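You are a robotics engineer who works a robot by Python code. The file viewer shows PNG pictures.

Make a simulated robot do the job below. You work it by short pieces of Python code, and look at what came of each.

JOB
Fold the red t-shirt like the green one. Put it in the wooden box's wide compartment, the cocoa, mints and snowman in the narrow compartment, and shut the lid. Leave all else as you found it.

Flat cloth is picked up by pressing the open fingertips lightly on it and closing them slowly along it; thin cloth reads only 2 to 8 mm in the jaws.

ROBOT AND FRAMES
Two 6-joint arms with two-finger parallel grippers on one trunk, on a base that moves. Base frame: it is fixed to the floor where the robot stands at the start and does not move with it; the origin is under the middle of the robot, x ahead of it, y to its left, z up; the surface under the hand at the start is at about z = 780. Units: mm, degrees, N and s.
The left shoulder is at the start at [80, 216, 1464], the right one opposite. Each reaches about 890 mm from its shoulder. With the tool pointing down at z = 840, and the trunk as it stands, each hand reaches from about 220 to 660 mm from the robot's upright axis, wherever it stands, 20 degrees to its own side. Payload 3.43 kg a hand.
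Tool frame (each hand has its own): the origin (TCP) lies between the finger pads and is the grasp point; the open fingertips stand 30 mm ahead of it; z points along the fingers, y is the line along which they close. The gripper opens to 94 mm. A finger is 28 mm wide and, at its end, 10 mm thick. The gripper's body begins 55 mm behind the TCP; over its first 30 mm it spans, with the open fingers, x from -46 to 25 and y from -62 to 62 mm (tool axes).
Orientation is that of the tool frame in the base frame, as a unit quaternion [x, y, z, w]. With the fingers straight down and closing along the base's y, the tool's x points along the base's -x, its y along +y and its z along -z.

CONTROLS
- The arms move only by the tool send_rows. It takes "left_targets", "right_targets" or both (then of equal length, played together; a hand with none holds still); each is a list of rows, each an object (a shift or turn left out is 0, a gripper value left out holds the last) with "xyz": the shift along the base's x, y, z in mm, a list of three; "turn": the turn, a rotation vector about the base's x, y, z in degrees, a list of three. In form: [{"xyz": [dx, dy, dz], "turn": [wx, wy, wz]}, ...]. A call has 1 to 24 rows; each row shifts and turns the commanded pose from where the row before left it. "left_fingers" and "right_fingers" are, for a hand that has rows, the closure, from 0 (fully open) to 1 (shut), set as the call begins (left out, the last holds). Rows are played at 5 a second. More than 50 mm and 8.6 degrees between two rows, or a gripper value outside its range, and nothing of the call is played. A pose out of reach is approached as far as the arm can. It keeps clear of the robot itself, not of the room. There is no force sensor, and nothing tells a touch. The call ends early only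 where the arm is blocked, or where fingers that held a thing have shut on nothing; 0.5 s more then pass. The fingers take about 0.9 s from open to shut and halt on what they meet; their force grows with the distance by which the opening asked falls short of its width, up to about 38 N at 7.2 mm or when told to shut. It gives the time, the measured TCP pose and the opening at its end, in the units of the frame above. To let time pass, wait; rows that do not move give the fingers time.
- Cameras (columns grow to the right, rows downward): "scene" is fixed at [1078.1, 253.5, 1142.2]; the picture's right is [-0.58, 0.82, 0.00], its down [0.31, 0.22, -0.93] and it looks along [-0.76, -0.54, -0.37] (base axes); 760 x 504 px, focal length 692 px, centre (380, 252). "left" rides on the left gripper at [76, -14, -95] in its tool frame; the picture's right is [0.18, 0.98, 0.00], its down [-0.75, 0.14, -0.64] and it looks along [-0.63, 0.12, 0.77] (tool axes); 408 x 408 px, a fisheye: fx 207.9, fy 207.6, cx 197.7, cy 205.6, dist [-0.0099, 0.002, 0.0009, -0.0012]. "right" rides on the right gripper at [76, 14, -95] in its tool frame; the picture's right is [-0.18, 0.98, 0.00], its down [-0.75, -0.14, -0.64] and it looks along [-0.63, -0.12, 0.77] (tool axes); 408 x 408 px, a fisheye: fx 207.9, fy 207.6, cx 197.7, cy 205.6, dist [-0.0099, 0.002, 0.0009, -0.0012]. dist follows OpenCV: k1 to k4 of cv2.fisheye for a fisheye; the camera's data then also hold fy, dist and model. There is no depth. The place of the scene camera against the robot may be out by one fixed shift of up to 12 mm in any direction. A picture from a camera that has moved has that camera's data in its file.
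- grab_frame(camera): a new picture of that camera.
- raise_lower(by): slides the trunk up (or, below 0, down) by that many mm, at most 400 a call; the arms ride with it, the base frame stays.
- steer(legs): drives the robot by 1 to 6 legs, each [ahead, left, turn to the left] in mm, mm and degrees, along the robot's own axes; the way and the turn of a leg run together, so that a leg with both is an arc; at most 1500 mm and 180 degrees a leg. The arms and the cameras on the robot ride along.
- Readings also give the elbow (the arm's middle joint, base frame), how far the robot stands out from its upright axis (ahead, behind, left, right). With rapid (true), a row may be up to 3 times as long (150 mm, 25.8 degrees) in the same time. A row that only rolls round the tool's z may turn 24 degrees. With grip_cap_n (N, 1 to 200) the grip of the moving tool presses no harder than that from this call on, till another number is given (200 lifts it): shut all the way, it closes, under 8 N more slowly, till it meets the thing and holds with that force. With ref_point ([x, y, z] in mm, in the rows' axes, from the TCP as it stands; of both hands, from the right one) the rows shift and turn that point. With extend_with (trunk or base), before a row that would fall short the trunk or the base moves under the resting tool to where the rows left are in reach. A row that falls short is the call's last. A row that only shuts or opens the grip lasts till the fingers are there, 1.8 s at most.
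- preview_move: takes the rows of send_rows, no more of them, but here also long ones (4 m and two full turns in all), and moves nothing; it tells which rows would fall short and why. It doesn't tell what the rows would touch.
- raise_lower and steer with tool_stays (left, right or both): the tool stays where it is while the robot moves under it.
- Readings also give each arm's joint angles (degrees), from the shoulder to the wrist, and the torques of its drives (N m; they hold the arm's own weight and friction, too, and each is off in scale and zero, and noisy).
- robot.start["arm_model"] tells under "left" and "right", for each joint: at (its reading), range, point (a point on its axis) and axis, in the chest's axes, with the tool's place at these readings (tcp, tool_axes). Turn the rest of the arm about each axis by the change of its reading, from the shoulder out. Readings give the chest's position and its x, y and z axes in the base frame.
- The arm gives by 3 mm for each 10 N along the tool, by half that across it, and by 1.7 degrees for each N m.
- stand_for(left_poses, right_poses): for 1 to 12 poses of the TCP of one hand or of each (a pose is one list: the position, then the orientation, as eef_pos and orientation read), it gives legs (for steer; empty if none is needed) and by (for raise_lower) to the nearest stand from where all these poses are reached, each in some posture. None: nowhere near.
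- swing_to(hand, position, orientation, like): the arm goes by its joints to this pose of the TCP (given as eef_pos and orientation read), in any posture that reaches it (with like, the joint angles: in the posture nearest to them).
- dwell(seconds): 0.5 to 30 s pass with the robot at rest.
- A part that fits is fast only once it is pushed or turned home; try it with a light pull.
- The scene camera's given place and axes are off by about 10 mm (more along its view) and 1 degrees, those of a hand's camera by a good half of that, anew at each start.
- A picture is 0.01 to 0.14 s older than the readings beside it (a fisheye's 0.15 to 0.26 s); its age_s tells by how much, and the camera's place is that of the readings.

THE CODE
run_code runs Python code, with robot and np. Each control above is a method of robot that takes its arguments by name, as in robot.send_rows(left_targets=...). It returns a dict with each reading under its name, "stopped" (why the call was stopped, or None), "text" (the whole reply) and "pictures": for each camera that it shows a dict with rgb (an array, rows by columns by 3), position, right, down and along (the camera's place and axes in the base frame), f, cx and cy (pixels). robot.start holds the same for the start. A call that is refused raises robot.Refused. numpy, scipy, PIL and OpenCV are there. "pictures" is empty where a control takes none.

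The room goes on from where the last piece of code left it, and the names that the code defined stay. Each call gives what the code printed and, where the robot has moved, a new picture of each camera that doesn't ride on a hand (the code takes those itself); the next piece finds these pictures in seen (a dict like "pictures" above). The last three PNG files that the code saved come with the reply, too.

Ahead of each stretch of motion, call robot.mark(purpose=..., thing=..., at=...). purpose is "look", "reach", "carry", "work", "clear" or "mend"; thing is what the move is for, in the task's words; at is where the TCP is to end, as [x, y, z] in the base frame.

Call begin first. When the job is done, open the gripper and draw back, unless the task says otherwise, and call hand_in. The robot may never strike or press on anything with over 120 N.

Request:
begin()

```text
The code runs in /workdir/runs/start0.
t: 0.0
left_eef_pos: [451.6, 90.7, 940.6]
left_orientation: [0.0, 1.0, 0.0, 0.0]
left_grip_width: 93.8
left_joint angles: [-18.6, 6.0, 0.0, 97.5, 0.0, -103.5, 18.6]
left_joint torques: [0.31, 7.55, 0.65, 6.17, -0.06, 0.01, 0.01]
left_elbow: [151.0, 192.0, 1108.0]
right_eef_pos: [438.6, -403.3, 999.8]
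right_orientation: [0.0, 1.0, 0.0, 0.0]
right_grip_width: 93.8
right_joint angles: [27.6, 9.8, 0.0, 103.5, 0.0, -113.3, -27.6]
right_joint torques: [-0.25, 10.77, 0.59, 7.59, -0.06, -0.03, -0.18]
right_elbow: [167.0, -261.0, 1114.0]
trunk travel left (down, up): [-796.0, 44.0]
robot x, y, heading: [-3.7, -0.7, 0.0]
stands out: [500.0, 330.0, 300.0, 460.0]
chest position: [0.3, -0.1, 1464.2]
chest axes: [[1.0, 0.0, -0.0002], [0.0, 1.0, 0.0001], [0.0002, -0.0001, 1.0]]
at 0 s; pictures: scene
```

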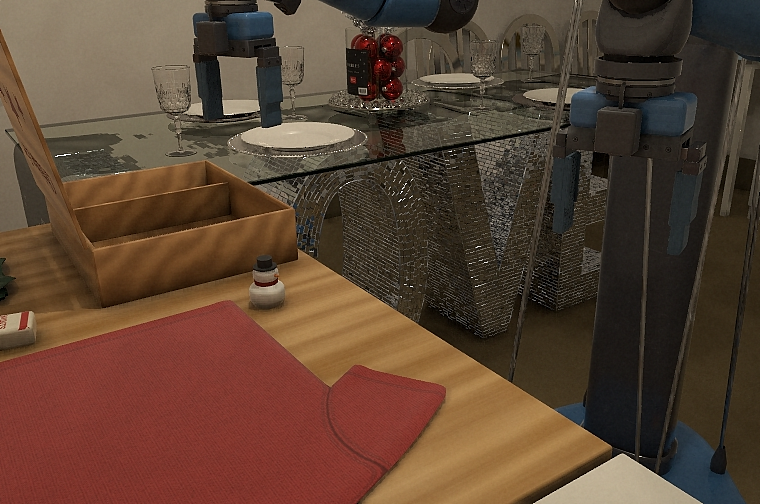

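```python
from PIL import Image
import json
print(robot.start.keys())
for k,v in robot.start.items():
    if k not in('pictures','text'): print(k, v)
def save(p,name,scale=2):
    im=Image.fromarray(p['rgb']); im=im.resize((int(im.width*scale),int(im.height*scale)),Image.LANCZOS); im.save(name)
P={}
for c in ['left','right','scene']:
    r=robot.grab_frame(camera=c); p=r['pictures'][c]; P[c]=p
    print({k:v for k,v in p.items() if k!='rgb'})
    save(p,c+'.png',2 if c=='scene' else 2.5)
```

```text
dict_keys(['stopped', 'text', 't', 'left_eef_pos', 'left_orientation', 'left_grip_width', 'left_joint angles', 'left_joint torques', 'left_elbow', 'right_eef_pos', 'right_orientation', 'right_grip_width', 'right_joint angles', 'right_joint torques', 'right_elbow', 'trunk travel left (down, up)', 'robot x, y, heading', 'stands out', 'chest position', 'chest axes', 'pictures', 'arm_model'])
stopped None
t 0.0
left_eef_pos [451.6, 90.7, 940.6]
left_orientation [0.0, 1.0, 0.0, 0.0]
left_grip_width 93.8
left_joint angles [-18.6, 6.0, 0.0, 97.5, 0.0, -103.5, 18.6]
left_joint torques [0.31, 7.55, 0.65, 6.17, -0.06, 0.01, 0.01]
left_elbow [151.0, 192.0, 1108.0]
right_eef_pos [438.6, -403.3, 999.8]
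right_orientation [0.0, 1.0, 0.0, 0.0]
right_grip_width 93.8
right_joint angles [27.6, 9.8, 0.0, 103.5, 0.0, -113.3, -27.6]
right_joint torques [-0.25, 10.77, 0.59, 7.59, -0.06, -0.03, -0.18]
right_elbow [167.0, -261.0, 1114.0]
trunk travel left (down, up) [-796.0, 44.0]
robot x, y, heading [-3.7, -0.7, 0.0]
stands out [500.0, 330.0, 300.0, 460.0]
chest position [0.3, -0.1, 1464.2]
chest axes [[1.0, 0.0, -0.0002], [0.0, 1.0, 0.0001], [0.0002, -0.0001, 1.0]]
arm_model {'left': {'at': [-18.56, 5.98, 0.0, 97.51, 0.01, -103.52, 18.57], 'range': [[-107.0, 107.0], [-66.0, 124.0], [0.0, 0.0], [2.0, 147.0], [-164.0, 164.0], [-115.0, 115.0], [-172.0, 172.0]], 'point': [[79.7, 215.7, 102.1], [79.7, 215.7, 0.2], [90.5, 212.1, -107.9], [150.5, 192.0, -356.4], [252.3, 157.8, -368.7], [451.4, 90.9, -318.3], [451.3, 90.9, -388.3]], 'axis': [[-0.0002, 0.0001, 1.0], [-0.3183, -0.948, 0.0], [0.0, 0.0, 0.0], [-0.3183, -0.948, 0.0], [-0.9218, 0.3095, -0.2334], [-0.3183, -0.948, 0.0001], [0.0005, -0.0001, 1.0]], 'slides': [False, False, False, False, False, False, False], 'tcp': [451.3, 90.9, -523.3], 'tool_axes': [[-1.0, -0.0002, 0.0005], [-0.0002, 1.0, 0.0001], [-0.0005, 0.0001, -1.0]]}, 'right': {'at': [27.63, 9.81, 0.0, 103.49, 0.0, -113.29, -27.6], 'range': [[-107.0, 107.0], [-66.0, 124.0], [0.0, 0.0], [2.0, 147.0], [-164.0, 164.0], [-115.0, 115.0], [-172.0, 172.0]], 'point': [[79.7, -215.5, 102.1], [79.7, -215.5, 0.2], [96.2, -224.1, -106.9], [166.8, -261.1, -350.6], [262.5, -311.2, -344.4], [438.2, -403.1, -258.9], [438.2, -403.1, -328.9]], 'axis': [[0.0002, -0.0001, -1.0], [-0.4637, -0.886, 0.0], [0.0, 0.0, 0.0], [-0.4637, -0.886, 0.0], [0.8137, -0.4259, 0.3957], [-0.4637, -0.886, 0.0], [0.0003, -0.0002, -1.0]], 'slides': [False, False, False, False, False, False, False], 'tcp': [438.2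, -403.2, -463.9], 'tool_axes': [[-1.0, 0.0004, -0.0003], [0.0004, 1.0, -0.0002], [0.0003, -0.0002, -1.0]]}}
{'position': array([ 376. ,   76.1, 1035.9]), 'right': array([-1.838e-01,  9.830e-01, -2.000e-04]), 'down': array([0.7537, 0.1411, 0.6419]), 'along': array([ 0.631 ,  0.1177, -0.7668]), 'f': 207.9, 'cx': 197.7, 'cy': 205.6, 'fy': 207.6, 'dist': array([-0.0099,  0.002 ,  0.0009, -0.0012]), 'model': 'fisheye', 'age_s': 0.226}
{'position': array([ 362.1, -389.7, 1094.4]), 'right': array([ 1.852e-01,  9.827e-01, -3.000e-04]), 'down': array([ 0.7529, -0.1417,  0.6426]), 'along': array([ 0.6315, -0.1192, -0.7662]), 'f': 207.9, 'cx': 197.7, 'cy': 205.6, 'fy': 207.6, 'dist': array([-0.0099,  0.002 ,  0.0009, -0.0012]), 'model': 'fisheye', 'age_s': 0.183}
{'position': array([1078.1,  253.5, 1142.2]), 'right': array([-0.5771,  0.8166,  0.    ]), 'down': array([ 0.3061,  0.2163, -0.9271]), 'along': array([-0.7571, -0.5351, -0.3748]), 'f': 692.4, 'cx': 380.0, 'cy': 252.0, 'age_s': 0.03}
at 0 s; pictures: left.png, right.png, scene.png
```

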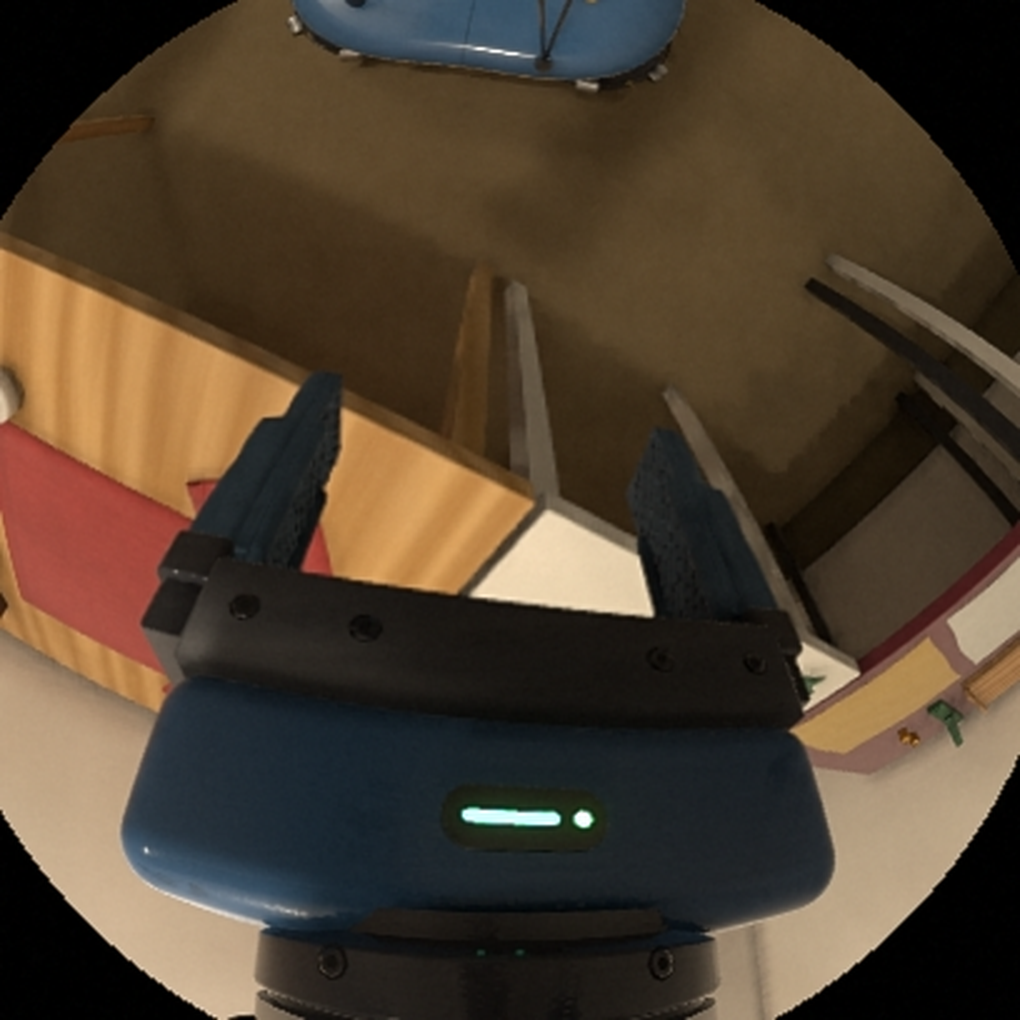

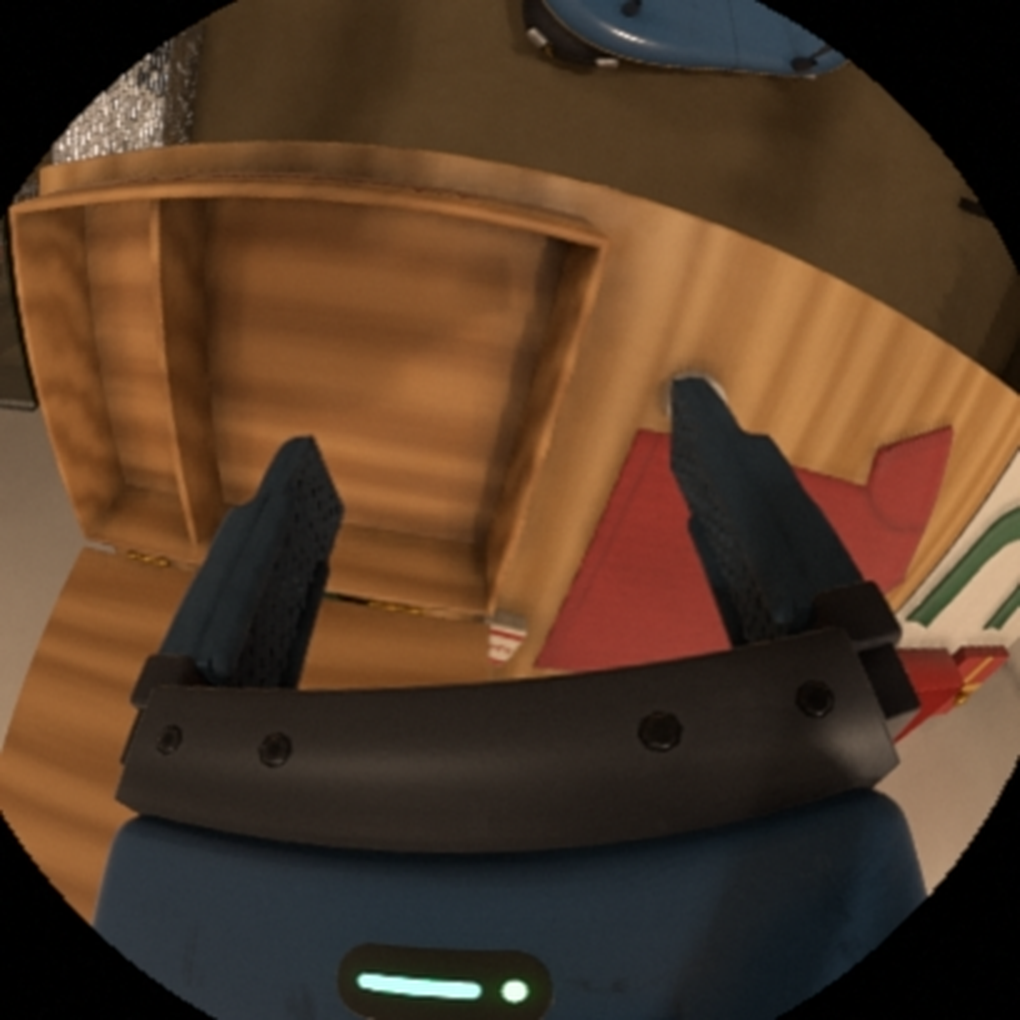

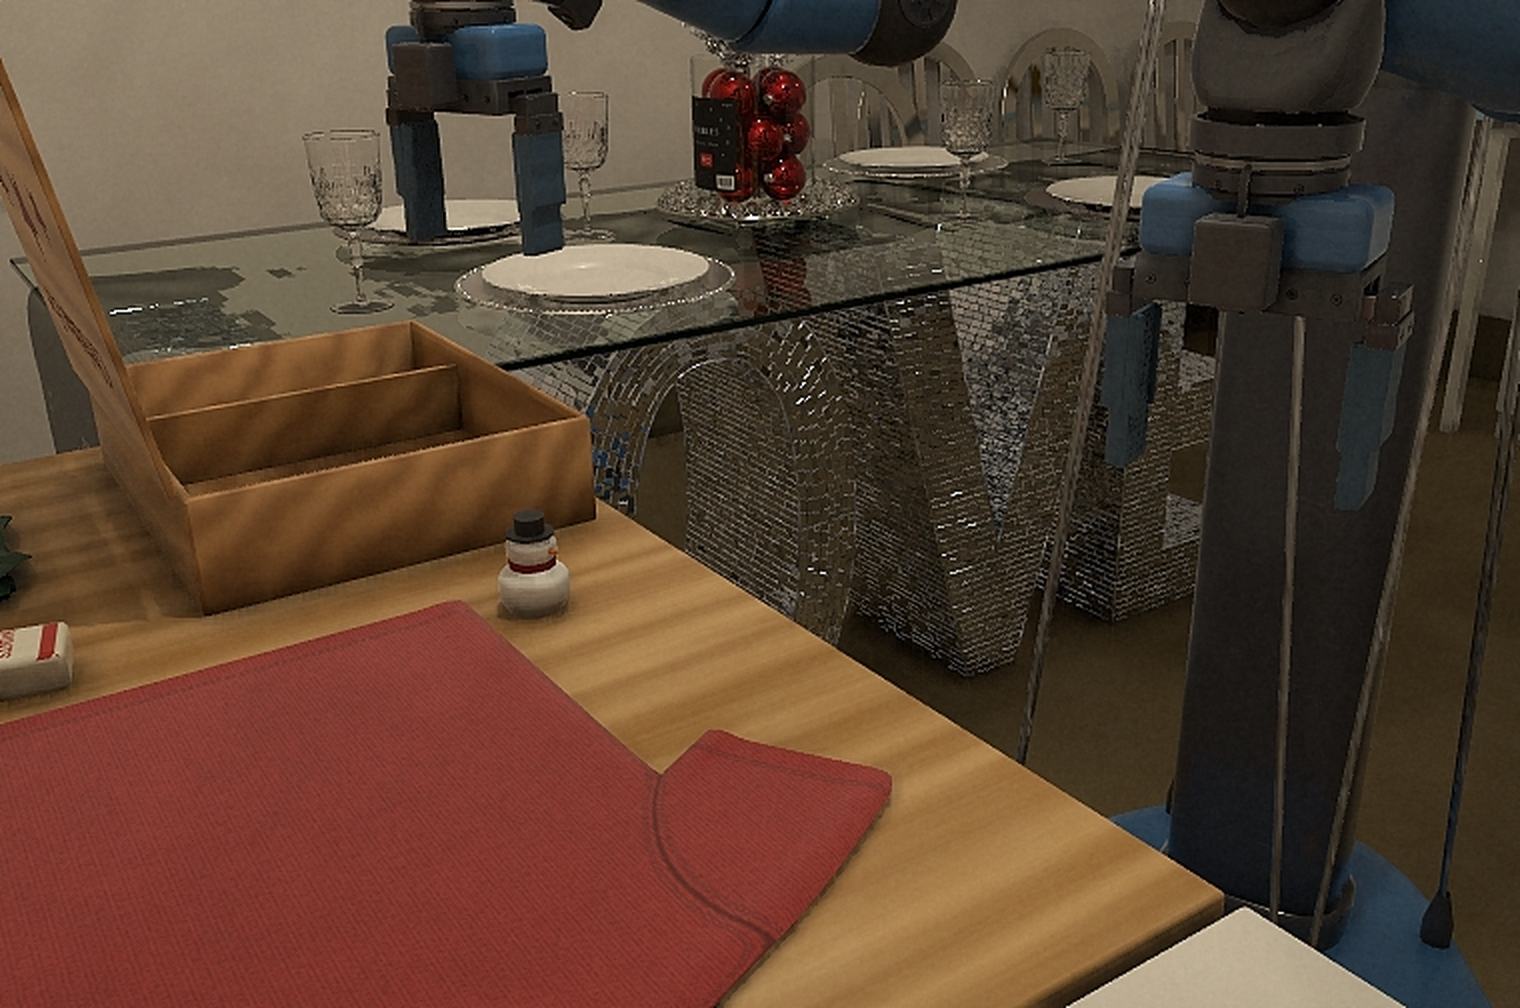

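```python
import cv2
from PIL import ImageDraw
from scipy.spatial.transform import Rotation as Rot
np.set_printoptions(precision=1,suppress=True)
def proj(p,X):
    X=np.asarray(X,float); d=X-np.array(p['position'])
    x=d@np.array(p['right']); y=d@np.array(p['down']); z=d@np.array(p['along'])
    if p.get('model')=='fisheye':
        r=np.hypot(x,y)+1e-9; th=np.arctan2(r,z); k=p['dist']
        td=th*(1+k[0]*th**2+k[1]*th**4+k[2]*th**6+k[3]*th**8)
        u=p['cx']+p['f']*td*x/r; v=p['cy']+p['fy']*td*y/r
        bad=th>1.35
    else:
        u=p['cx']+p['f']*x/z; v=p['cy']+p['f']*y/z; bad=z<=0
    u=np.where(bad,-999,u); v=np.where(bad,-999,v)
    return np.stack([u,v],-1)
def ray(p,u,v):
    if p.get('model')=='fisheye':
        a=(u-p['cx'])/p['f']; b=(v-p['cy'])/p['fy']; td=np.hypot(a,b)+1e-12; th=td; k=p['dist']
        for _ in range(20): th=td/(1+k[0]*th**2+k[1]*th**4+k[2]*th**6+k[3]*th**8)
        d=np.array([np.sin(th)*a/td,np.sin(th)*b/td,np.cos(th)])
    else: d=np.array([(u-p['cx'])/p['f'],(v-p['cy'])/p['f'],1])
    w=d[0]*np.array(p['right'])+d[1]*np.array(p['down'])+d[2]*np.array(p['along'])
    return w/np.linalg.norm(w)
def hit(p,u,v,z=780,s=1):
    if s!=1: u=(u+.5)/s-.5; v=(v+.5)/s-.5
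    w=ray(p,u,v); o=np.array(p['position']); return o+w*(z-o[2])/w[2]
def tri(obs):
    A=np.zeros((3,3));b=np.zeros(3);L=[]
    for p,u,v,s in obs:
        w=ray(p,(u+.5)/s-.5,(v+.5)/s-.5);o=np.array(p['position']);M=np.eye(3)-np.outer(w,w);A+=M;b+=M@o;L.append((M,o))
    X=np.linalg.solve(A,b); return X,[round(float(np.linalg.norm(M@(X-o))),1) for M,o in L]
def ortho(p,name,xr=(200,1100),yr=(-750,550),z=780,s=1.0,grid=100,ret=False):
    # up = +x, left = +y
    xs=np.arange(xr[1],xr[0],-1/s); ys=np.arange(yr[1],yr[0],-1/s)
    Y,X=np.meshgrid(ys,xs); uv=proj(p,np.stack([X,Y,np.full_like(X,z)],-1)).astype(np.float32)
    im=cv2.remap(p['rgb'],uv[...,0],uv[...,1],cv2.INTER_CUBIC)
    if ret: return im
    I=Image.fromarray(im); D=ImageDraw.Draw(I,'RGBA')
    for x in range(int(np.ceil(xr[0]/grid)*grid),int(xr[1])+1,grid):
        r=(xr[1]-x)*s; D.line([(0,r),(I.width,r)],fill=(0,255,255,70)); D.text((2,r+1),str(x),fill=(255,255,0))
    for y in range(int(np.ceil(yr[0]/grid)*grid),int(yr[1])+1,grid):
        c=(yr[1]-y)*s; D.line([(c,0),(c,I.height)],fill=(0,255,255,70)); D.text((c+2,2),str(y),fill=(255,255,0))
    I.save(name)
for c in P: ortho(P[c],'o_'+c+'.png',xr=(150,1200),yr=(-800,700))
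```

```text
at 0 s; pictures: o_left.png, o_right.png, o_scene.png
```

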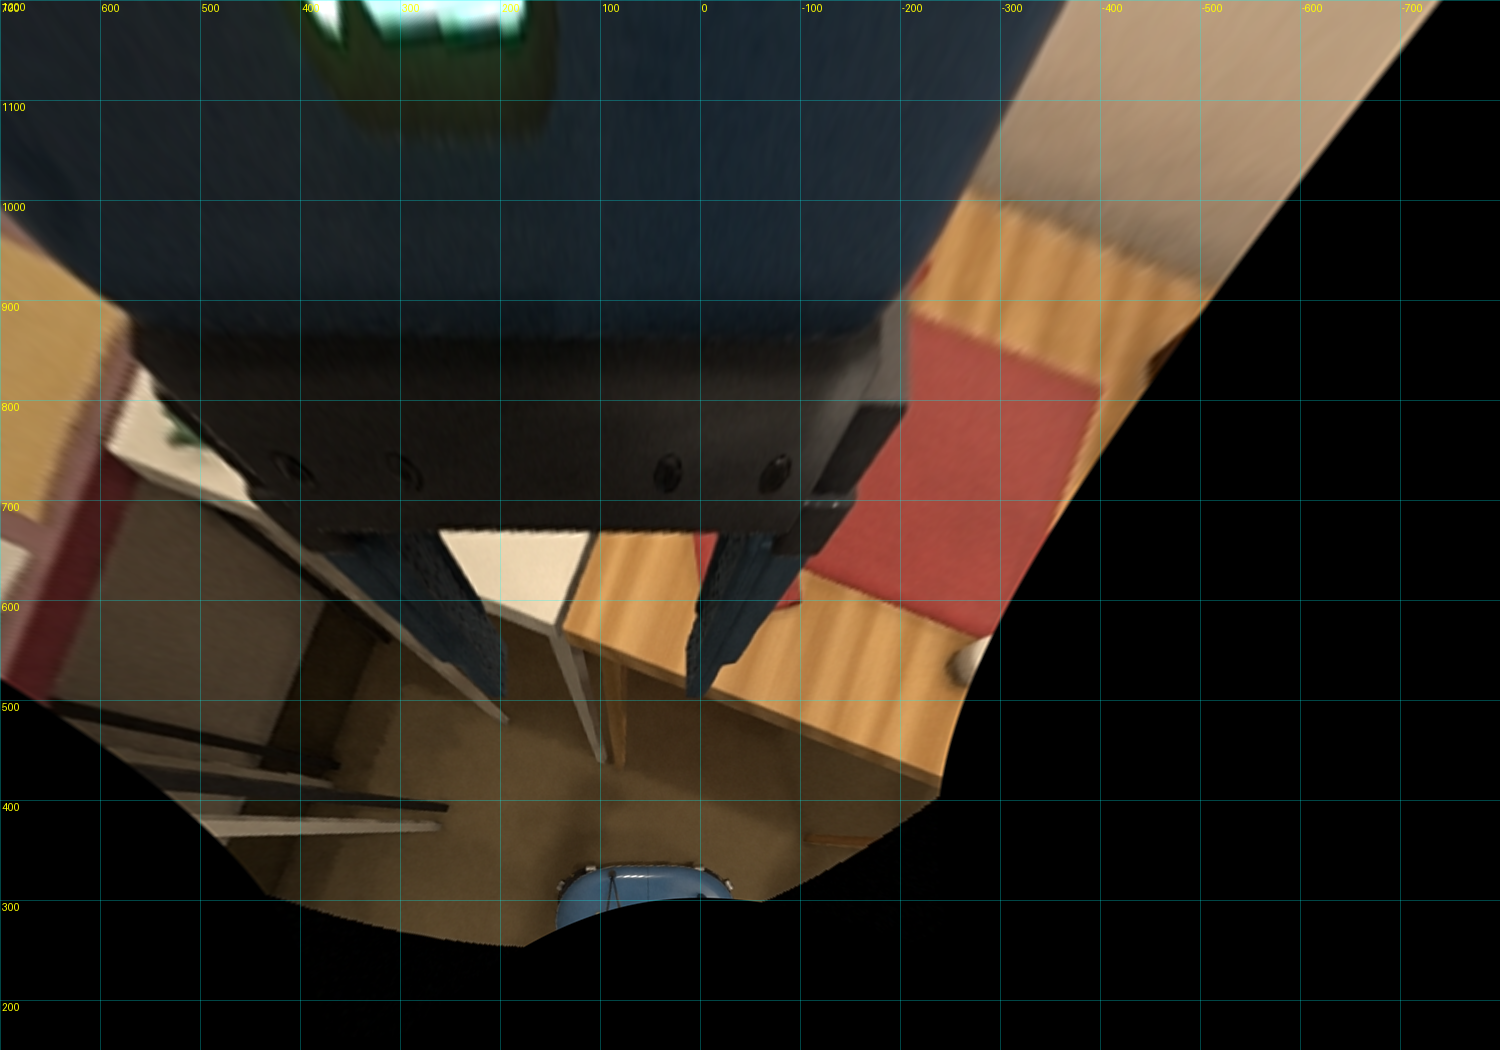

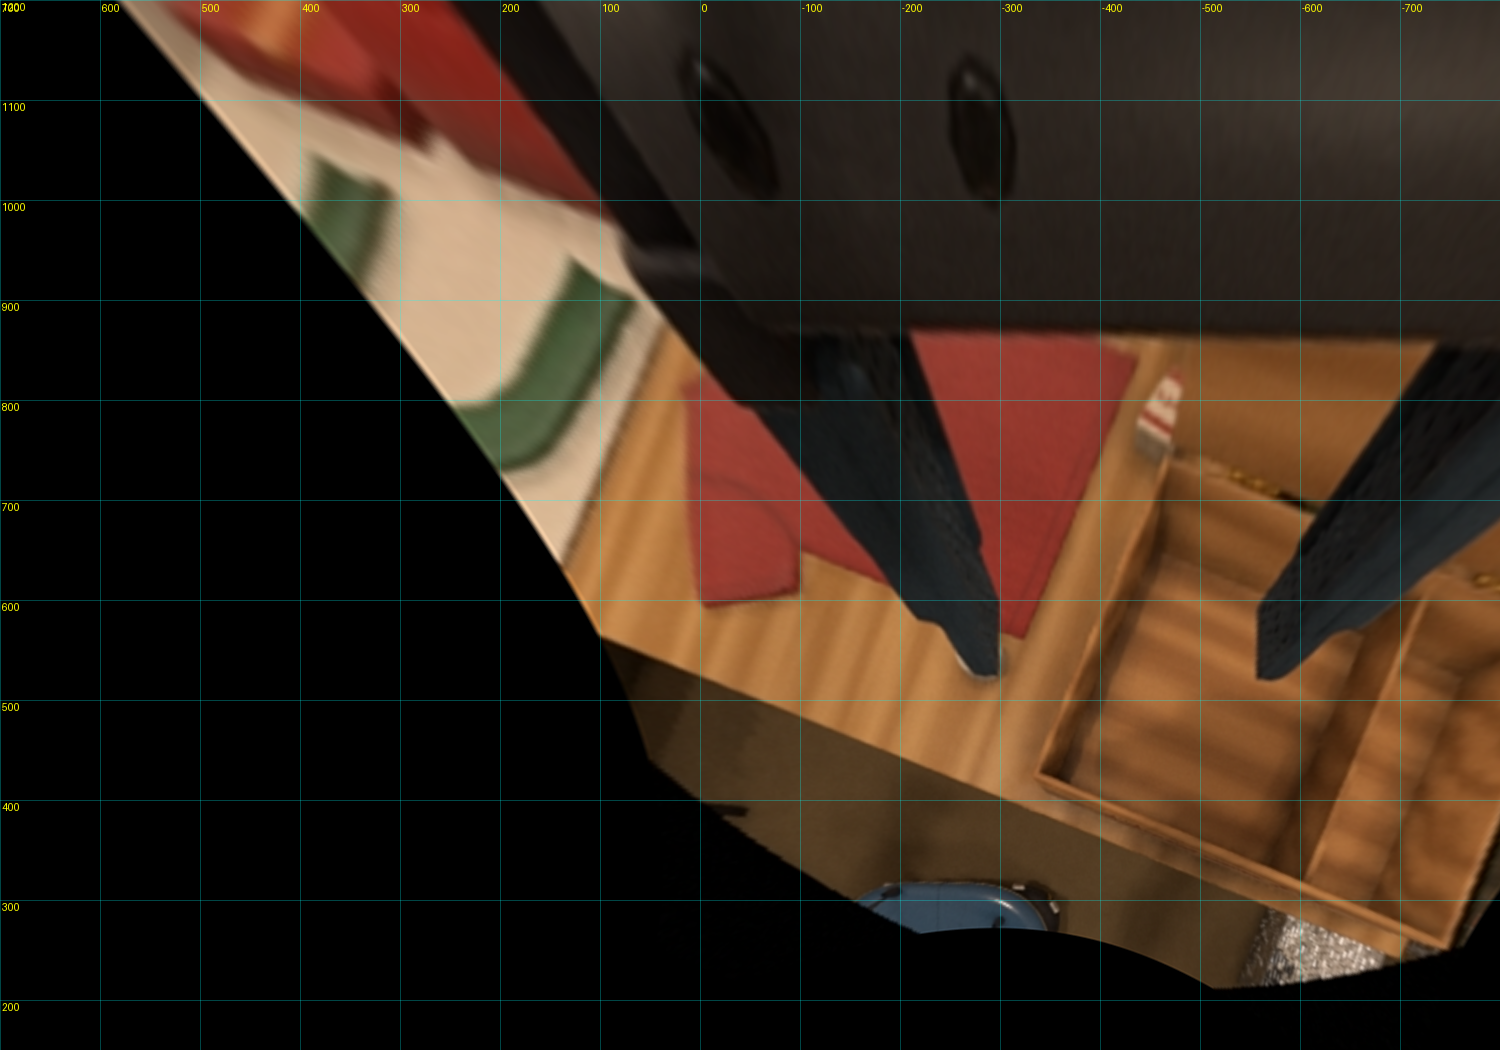

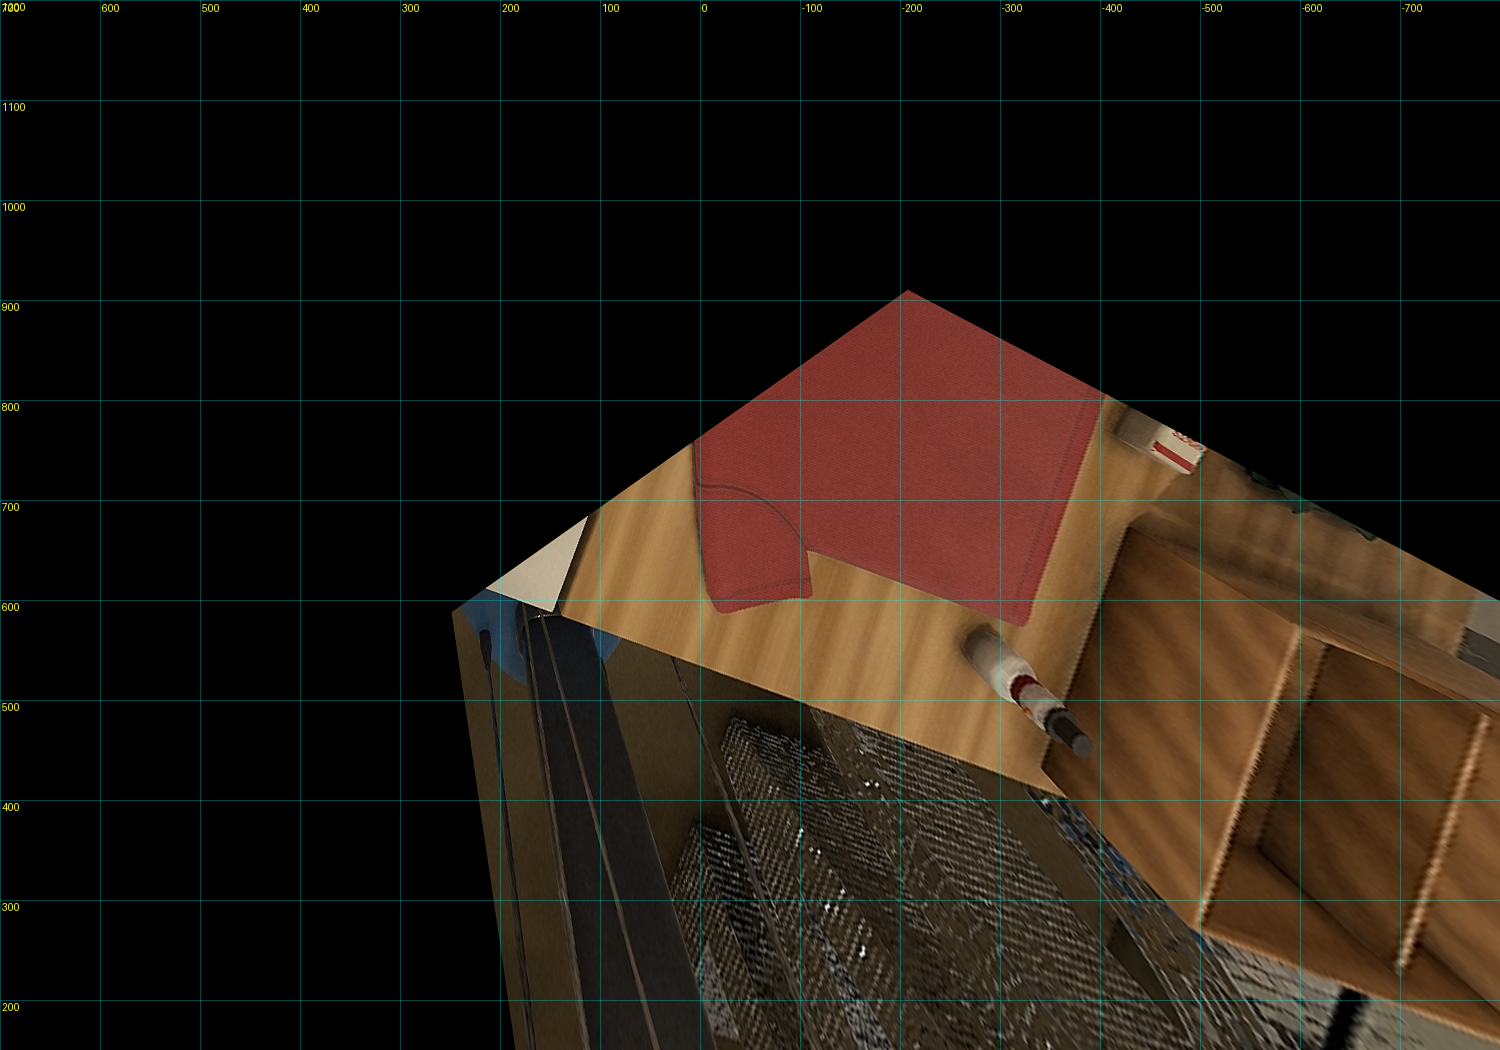

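```python
S={'r':robot.start}
def upd(r):
    S['r']=r; return r
def pose(h):
    r=S['r']; return np.array(r[h+'_eef_pos'],float),Rot.from_quat(r[h+'_orientation'])
DOWN=Rot.from_quat([0,1,0,0])
def ori(yaw=0,tilt=0,roll=0):
    # yaw about base z; tilt>0: fingers point ahead (along yawed x); roll>0: fingers point to the left
    return Rot.from_euler('z',yaw,degrees=True)*Rot.from_euler('y',-tilt,degrees=True)*Rot.from_euler('x',roll,degrees=True)*DOWN
def seg_n(a,b,step,ang):
    return max(1,int(np.ceil(max(np.linalg.norm(b[0]-a[0])/step,np.degrees((b[1]*a[1].inv()).magnitude())/ang))))
def interp(a,b,t):
    return (a[0]+(b[0]-a[0])*t, Rot.from_rotvec((b[1]*a[1].inv()).as_rotvec()*t)*a[1])
def torows(a,poses):
    rows=[]
    for b in poses:
        rows.append({'xyz':[float(x) for x in b[0]-a[0]],'turn':[float(x) for x in np.degrees((b[1]*a[1].inv()).as_rotvec())]}); a=b
    return rows
def plan(L=None,R=None,step=45,ang=8):
    W={}
    for h,w in(('left',L),('right',R)):
        if w is not None:
            cur=pose(h); ws=[cur]
            for p,o in w: ws.append((np.array(p,float),o if o is not None else ws[-1][1]))
            W[h]=ws
    n=len(next(iter(W.values())))-1; out={h:[] for h in W}
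    steps=step if isinstance(step,(list,tuple)) else [step]*n
    for i in range(n):
        k=max(seg_n(W[h][i],W[h][i+1],steps[i],ang) for h in W)
        for h in W: out[h]+=[interp(W[h][i],W[h][i+1],(j+1)/k) for j in range(k)]
    return {h+'_targets':torows(W[h][0],out[h]) for h in W}
def show(r=None):
    r=r or S['r']
    print('t',r['t'],'stopped',r['stopped'])
    for h in('left','right'):
        o=Rot.from_quat(r[h+'_orientation']); e=(o*DOWN.inv()).as_euler('ZYX',degrees=True)
        print(h,r[h+'_eef_pos'],'yaw,tilt,roll',np.array([e[0],-e[1],e[2]]),'w',r[h+'_grip_width'],'q',r[h+'_joint angles'],'elb',r[h+'_elbow'])
    print('base',r['robot x, y, heading'],'trunk',r['trunk travel left (down, up)'])
def go(L=None,R=None,lf=None,rf=None,step=45,ang=8,**kw):
    t=plan(L,R,step,ang); n=len(next(iter(t.values())))
    for i in range(0,n,24):
        a={k:v[i:i+24] for k,v in t.items()}
        if lf is not None and L is not None: a['left_fingers']=lf
        if rf is not None and R is not None: a['right_fingers']=rf
        r=upd(robot.send_rows(**a,**kw))
        if r['stopped']: print('STOPPED',r['text']); break
    return r
def prev(L=None,R=None,step=400,ang=90):
    t=plan(L,R,step,ang); r=robot.preview_move(**t); print(r['text']); return r
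def grab(c):
    r=robot.grab_frame(camera=c); return r['pictures'][c]
prev(L=[((570,120,1190),ori(-10,45))])
print(hit(P['left'],520,80,z=150,s=2.5),hit(P['left'],480,268,z=0,s=2.5),hit(P['left'],590,88,z=60,s=2.5),hit(P['left'],150,122,z=0,s=2.5))
```

```text
every row is in reach
[240.6  89.6 150. ] [609.6  89.4   0. ] [212.5 210.5  60. ] [ 318.  -660.1    0. ]
at 0 s; pictures: scene
```

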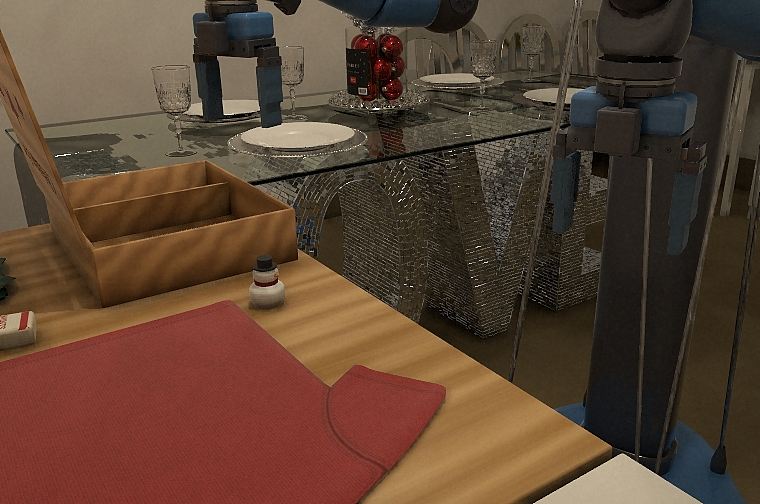

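```python
robot.mark(purpose='look',thing='green t-shirt',at=[640,100,1170])
go(L=[((640,100,1170),ori(-10,45))]); show()
p1=grab('left'); save(p1,'left.png',2.5); ortho(p1,'o_left.png',xr=(300,1400),yr=(-800,800))
```

```text
t 2.0 stopped None
left [640.1, 99.9, 1170.4] yaw,tilt,roll [-10.   44.8   0.1] w 93.8 q [-12.3, 20.6, 0.0, 110.0, -1.6, -85.7, 1.7] elb [238.0, 181.0, 1138.0]
right [438.7, -403.3, 999.5] yaw,tilt,roll [ 0. -0.  0.] w 93.8 q [27.6, 9.8, 0.0, 103.4, 0.0, -113.2, -27.6] elb [167.0, -261.0, 1114.0]
base [-3.7, -0.7, 0.0] trunk [-796.0, 44.0]
at 2 s; pictures: scene, left.png, o_left.png
```

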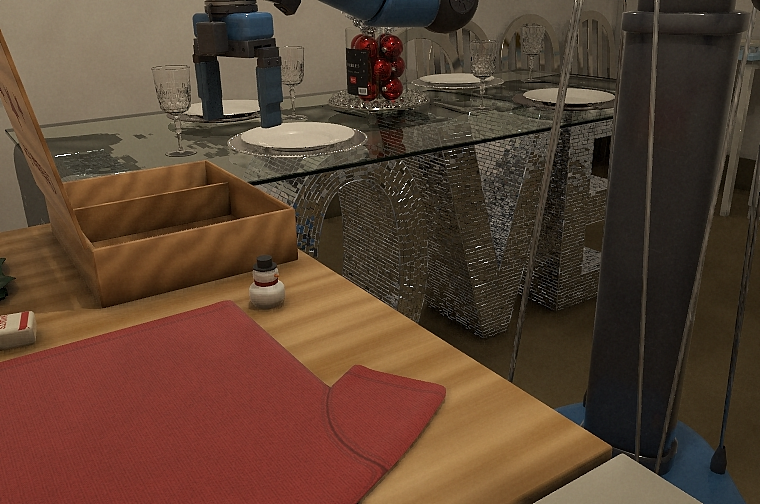

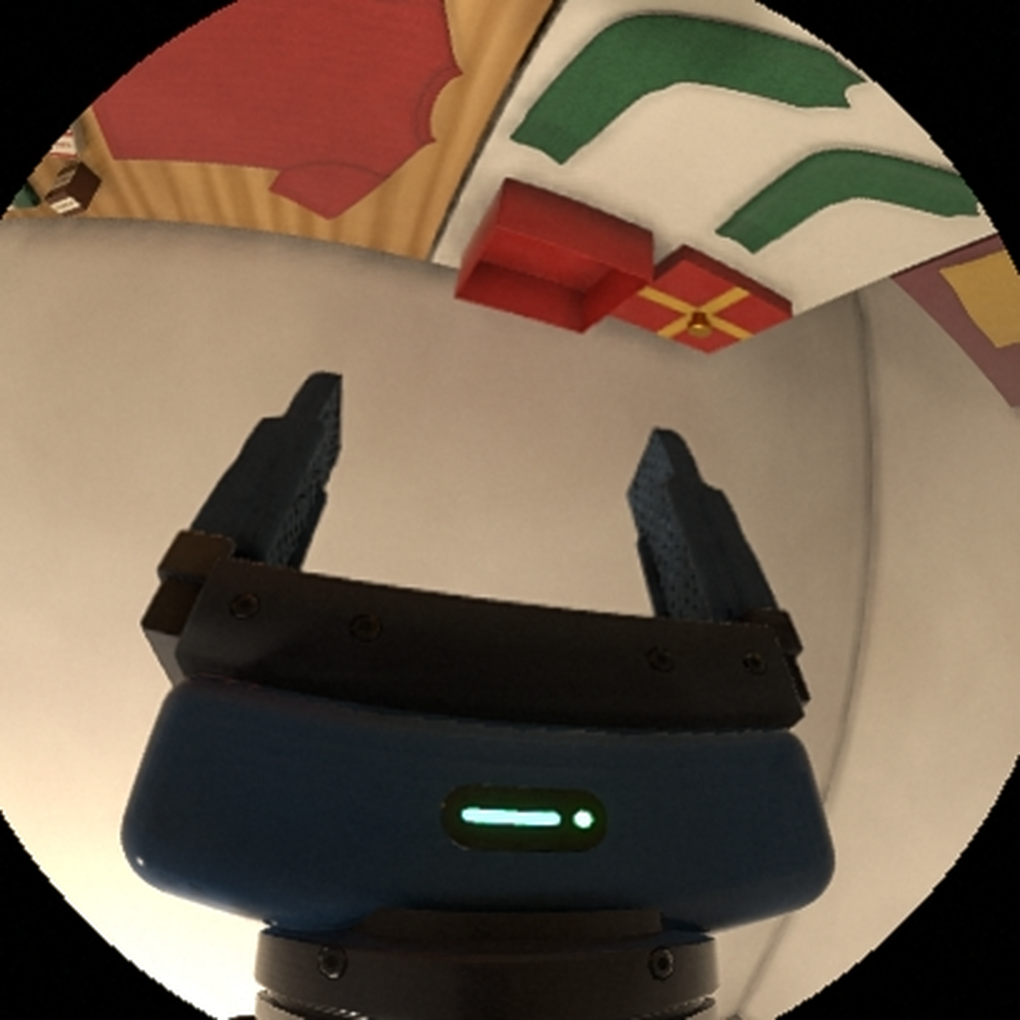

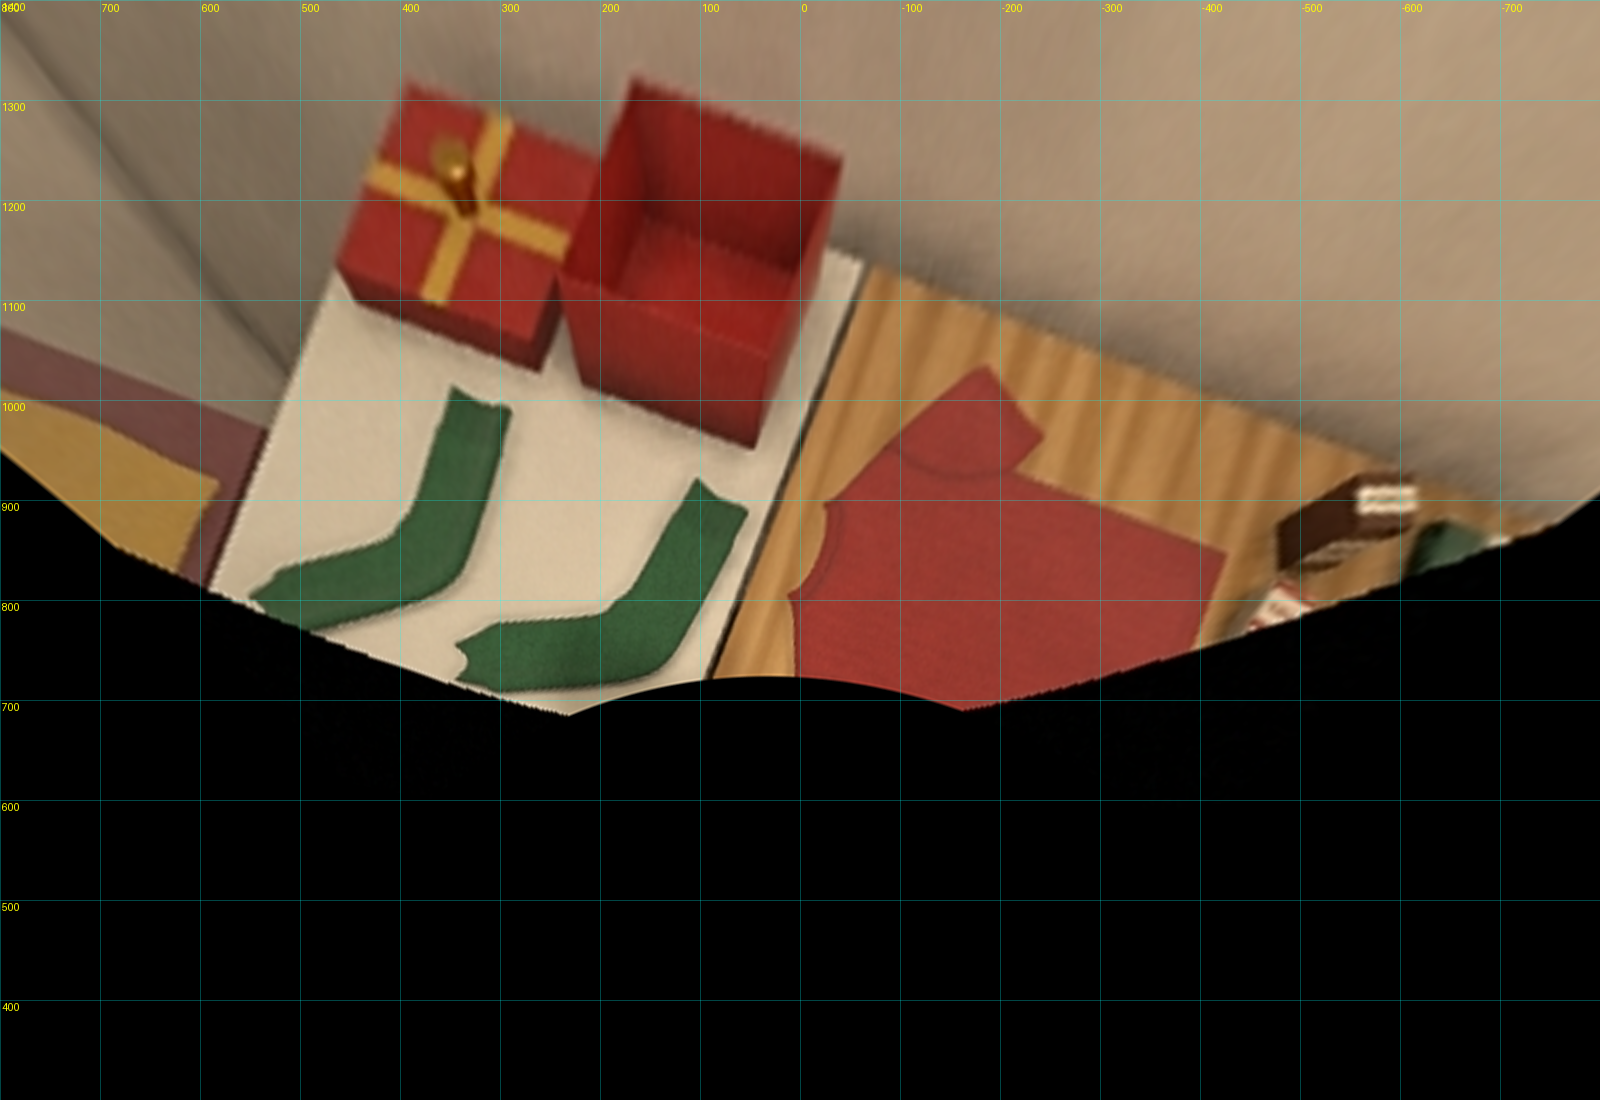

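```python
def crop(p,box,name,s=6,gain=1.0):
    a=np.clip(p['rgb'].astype(float)*gain,0,255).astype(np.uint8)
    im=Image.fromarray(a).crop(box); im.resize((int(im.width*s),int(im.height*s)),Image.BICUBIC).save(name)
crop(P['scene'],(0,200,140,370),'a.png',6,2.0)
crop(p1,(0,20,90,120),'b.png',10,1.5)
crop(P['left'],(290,190,408,330),'c.png',7,1.2)
```

```text
at 2 s; pictures: a.png, b.png, c.png
```

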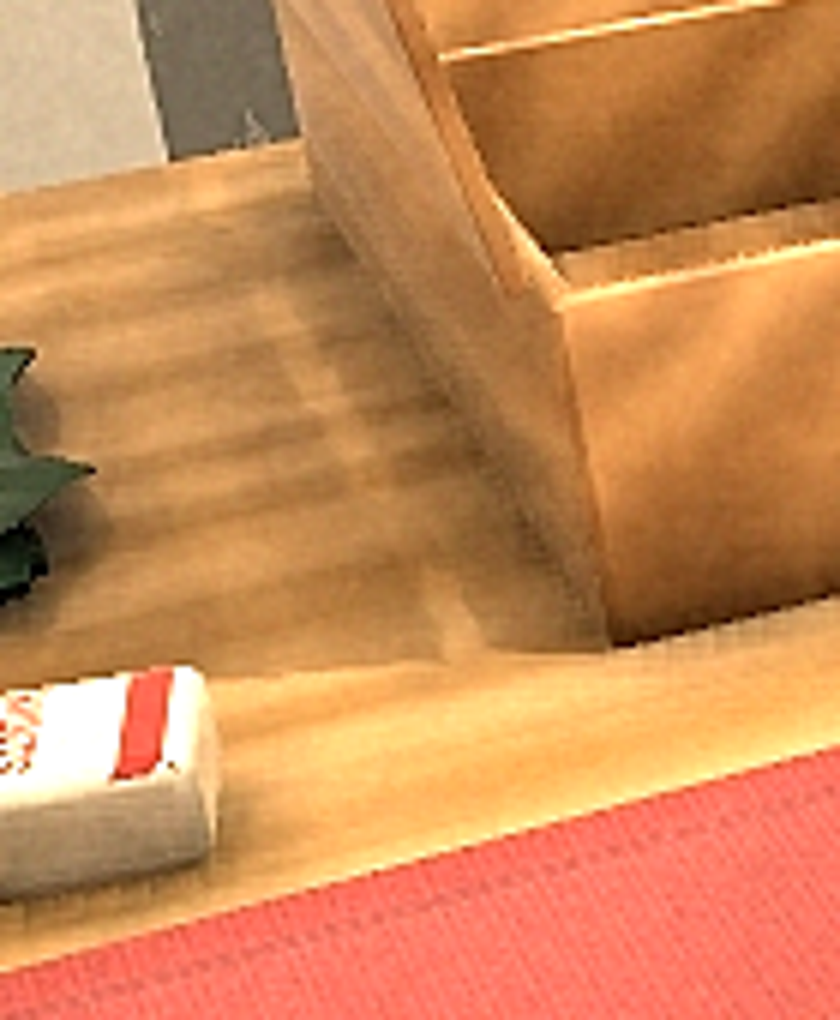

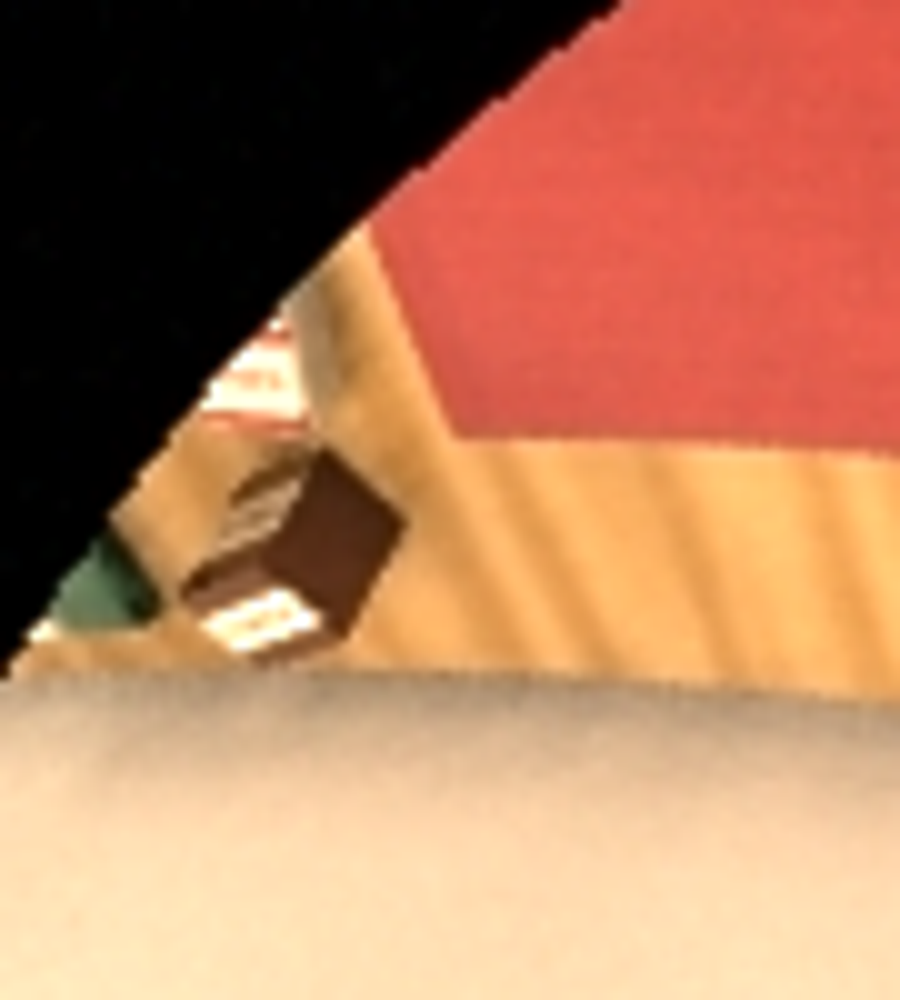

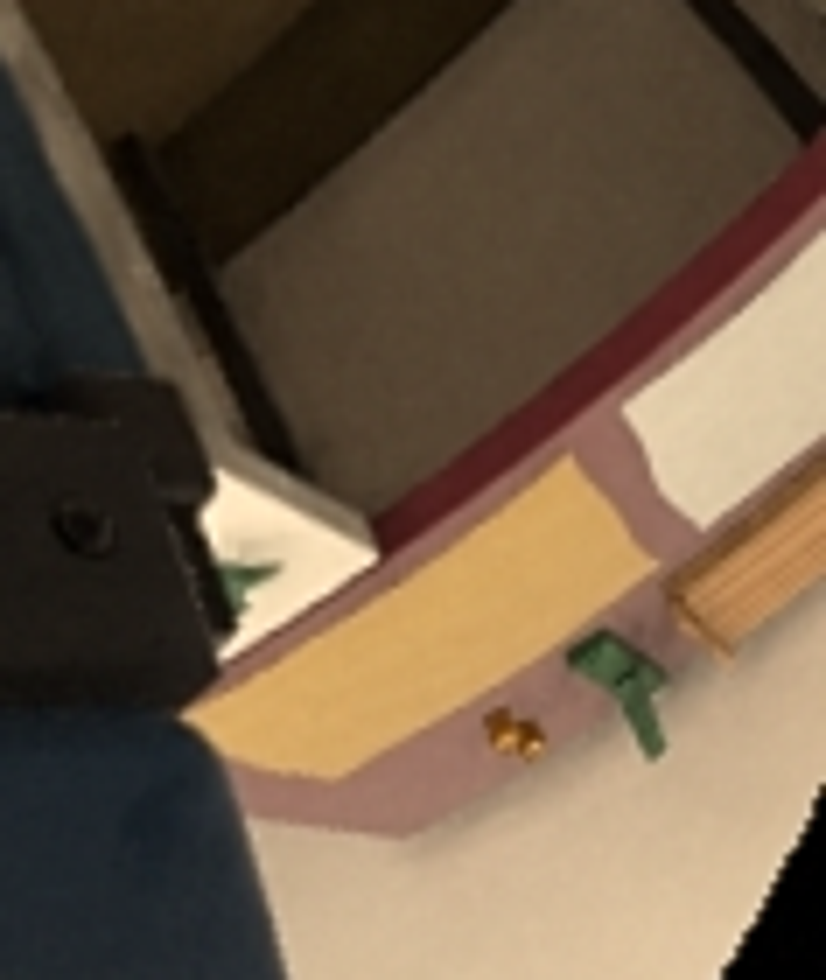

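```python
sc=P['scene']
# table direction
a=hit(p1,432,260,s=2.5);b=hit(p1,555,5,s=2.5);print('left edge',a,b,np.degrees(np.arctan2(*(a-b)[[1,0]])))
a=hit(P['right'],1015,395,s=2.5);b=hit(P['right'],420,148,s=2.5);print('front edge R',a,b,np.degrees(np.arctan2(*(a-b)[[1,0]]))-90)
a=hit(sc,1222,892,s=2);b=hit(sc,600,500,s=2);print('front edge S',a,b,np.degrees(np.arctan2(*(a-b)[[1,0]]))-90)
TH=-20.5
RT=Rot.from_euler('z',TH,degrees=True)
def T(X): return RT.inv().apply(np.array(X,float))   # base -> table axes (u ahead, v left)
def B(U): return RT.apply(np.array(U,float))
def hitplane(p,u,v,s,n,d):
    w=ray(p,(u+.5)/s-.5,(v+.5)/s-.5);o=np.array(p['position']);return o+w*(d-o@n)/(w@n)
c0=T(hit(sc,203,613,s=2));c1=T(hit(sc,596,520,s=2));print('box bottom',c0,c1)
nv=B([0,1,0])
for q in [(188,497),(590,418),(0,62),(178,490)]: print(q,T(hitplane(sc,*q,2,nv,c0[1])))
for nm,q,r in [('FL',(590,418),(606,241)),('BL',(188,497),(492,616)),('FR',(413,323),(12,208)),('div',(455,367),(155,200))]:
    X,e=tri([(sc,*q,2),(P['right'],*r,2.5)]);print(nm,T(X),e)
for nm,q,r in [('hem near',(462,601),(638,430)),('sleeve tip',(890,775),(950,427)),('sl2',(712,730),(877,450)),('pit',(660,775),(868,487))]:
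    X,e=tri([(sc,*q,2),(P['right'],*r,2.5)]);print(nm,T(X),e)
X,e=tri([(p1,113,158,2.5),(P['right'],535,666,2.5),(P['left'],22,598,2.5)]);print('hem far',T(X),e)
print('leg',T([609.6,89.4,0]),T([318,-660,0]))
```

```text
left edge [1133.7  -61.4  780. ] [726.5  89.7 780. ] -20.36530689761943
front edge R [564.5  92.8 780. ] [ 349.2 -430.2  780. ] -22.379320767472535
front edge S [584.8 137.9 780. ] [ 404.7 -360.7  780. ] -19.860121737829758
box bottom [ 781.4 -169.1  780. ] [ 525.  -165.2  780. ]
(188, 497) [ 779.1 -169.1  852.5]
(590, 418) [ 523.8 -169.1  851.6]
(0, 62) [ 830.7 -169.1 1089.8]
(178, 490) [ 783.7 -169.1  857.7]
FL [ 511.2 -182.3  845.8] [5.2, 5.2]
BL [ 776.8 -187.7  846.9] [1.5, 1.5]
FR [ 496.8 -553.9  828. ] [3.0, 3.0]
div [ 508.9 -430.6  819.6] [3.2, 3.2]
hem near [ 644.8 -105.   775.6] [2.8, 2.8]
sleeve tip [559.4 194.8 784.6] [2.3, 2.3]
sl2 [606.4 115.2 784.5] [2.7, 2.7]
pit [645.8 133.2 782.6] [3.4, 3.4]
hem far [ 950.5 -112.6  766.9] [3.3, 5.8, 8.7]
leg [539.7 297.2   0. ] [ 529.  -506.8    0. ]
at 2 s; pictures: none, as the robot has not moved
```

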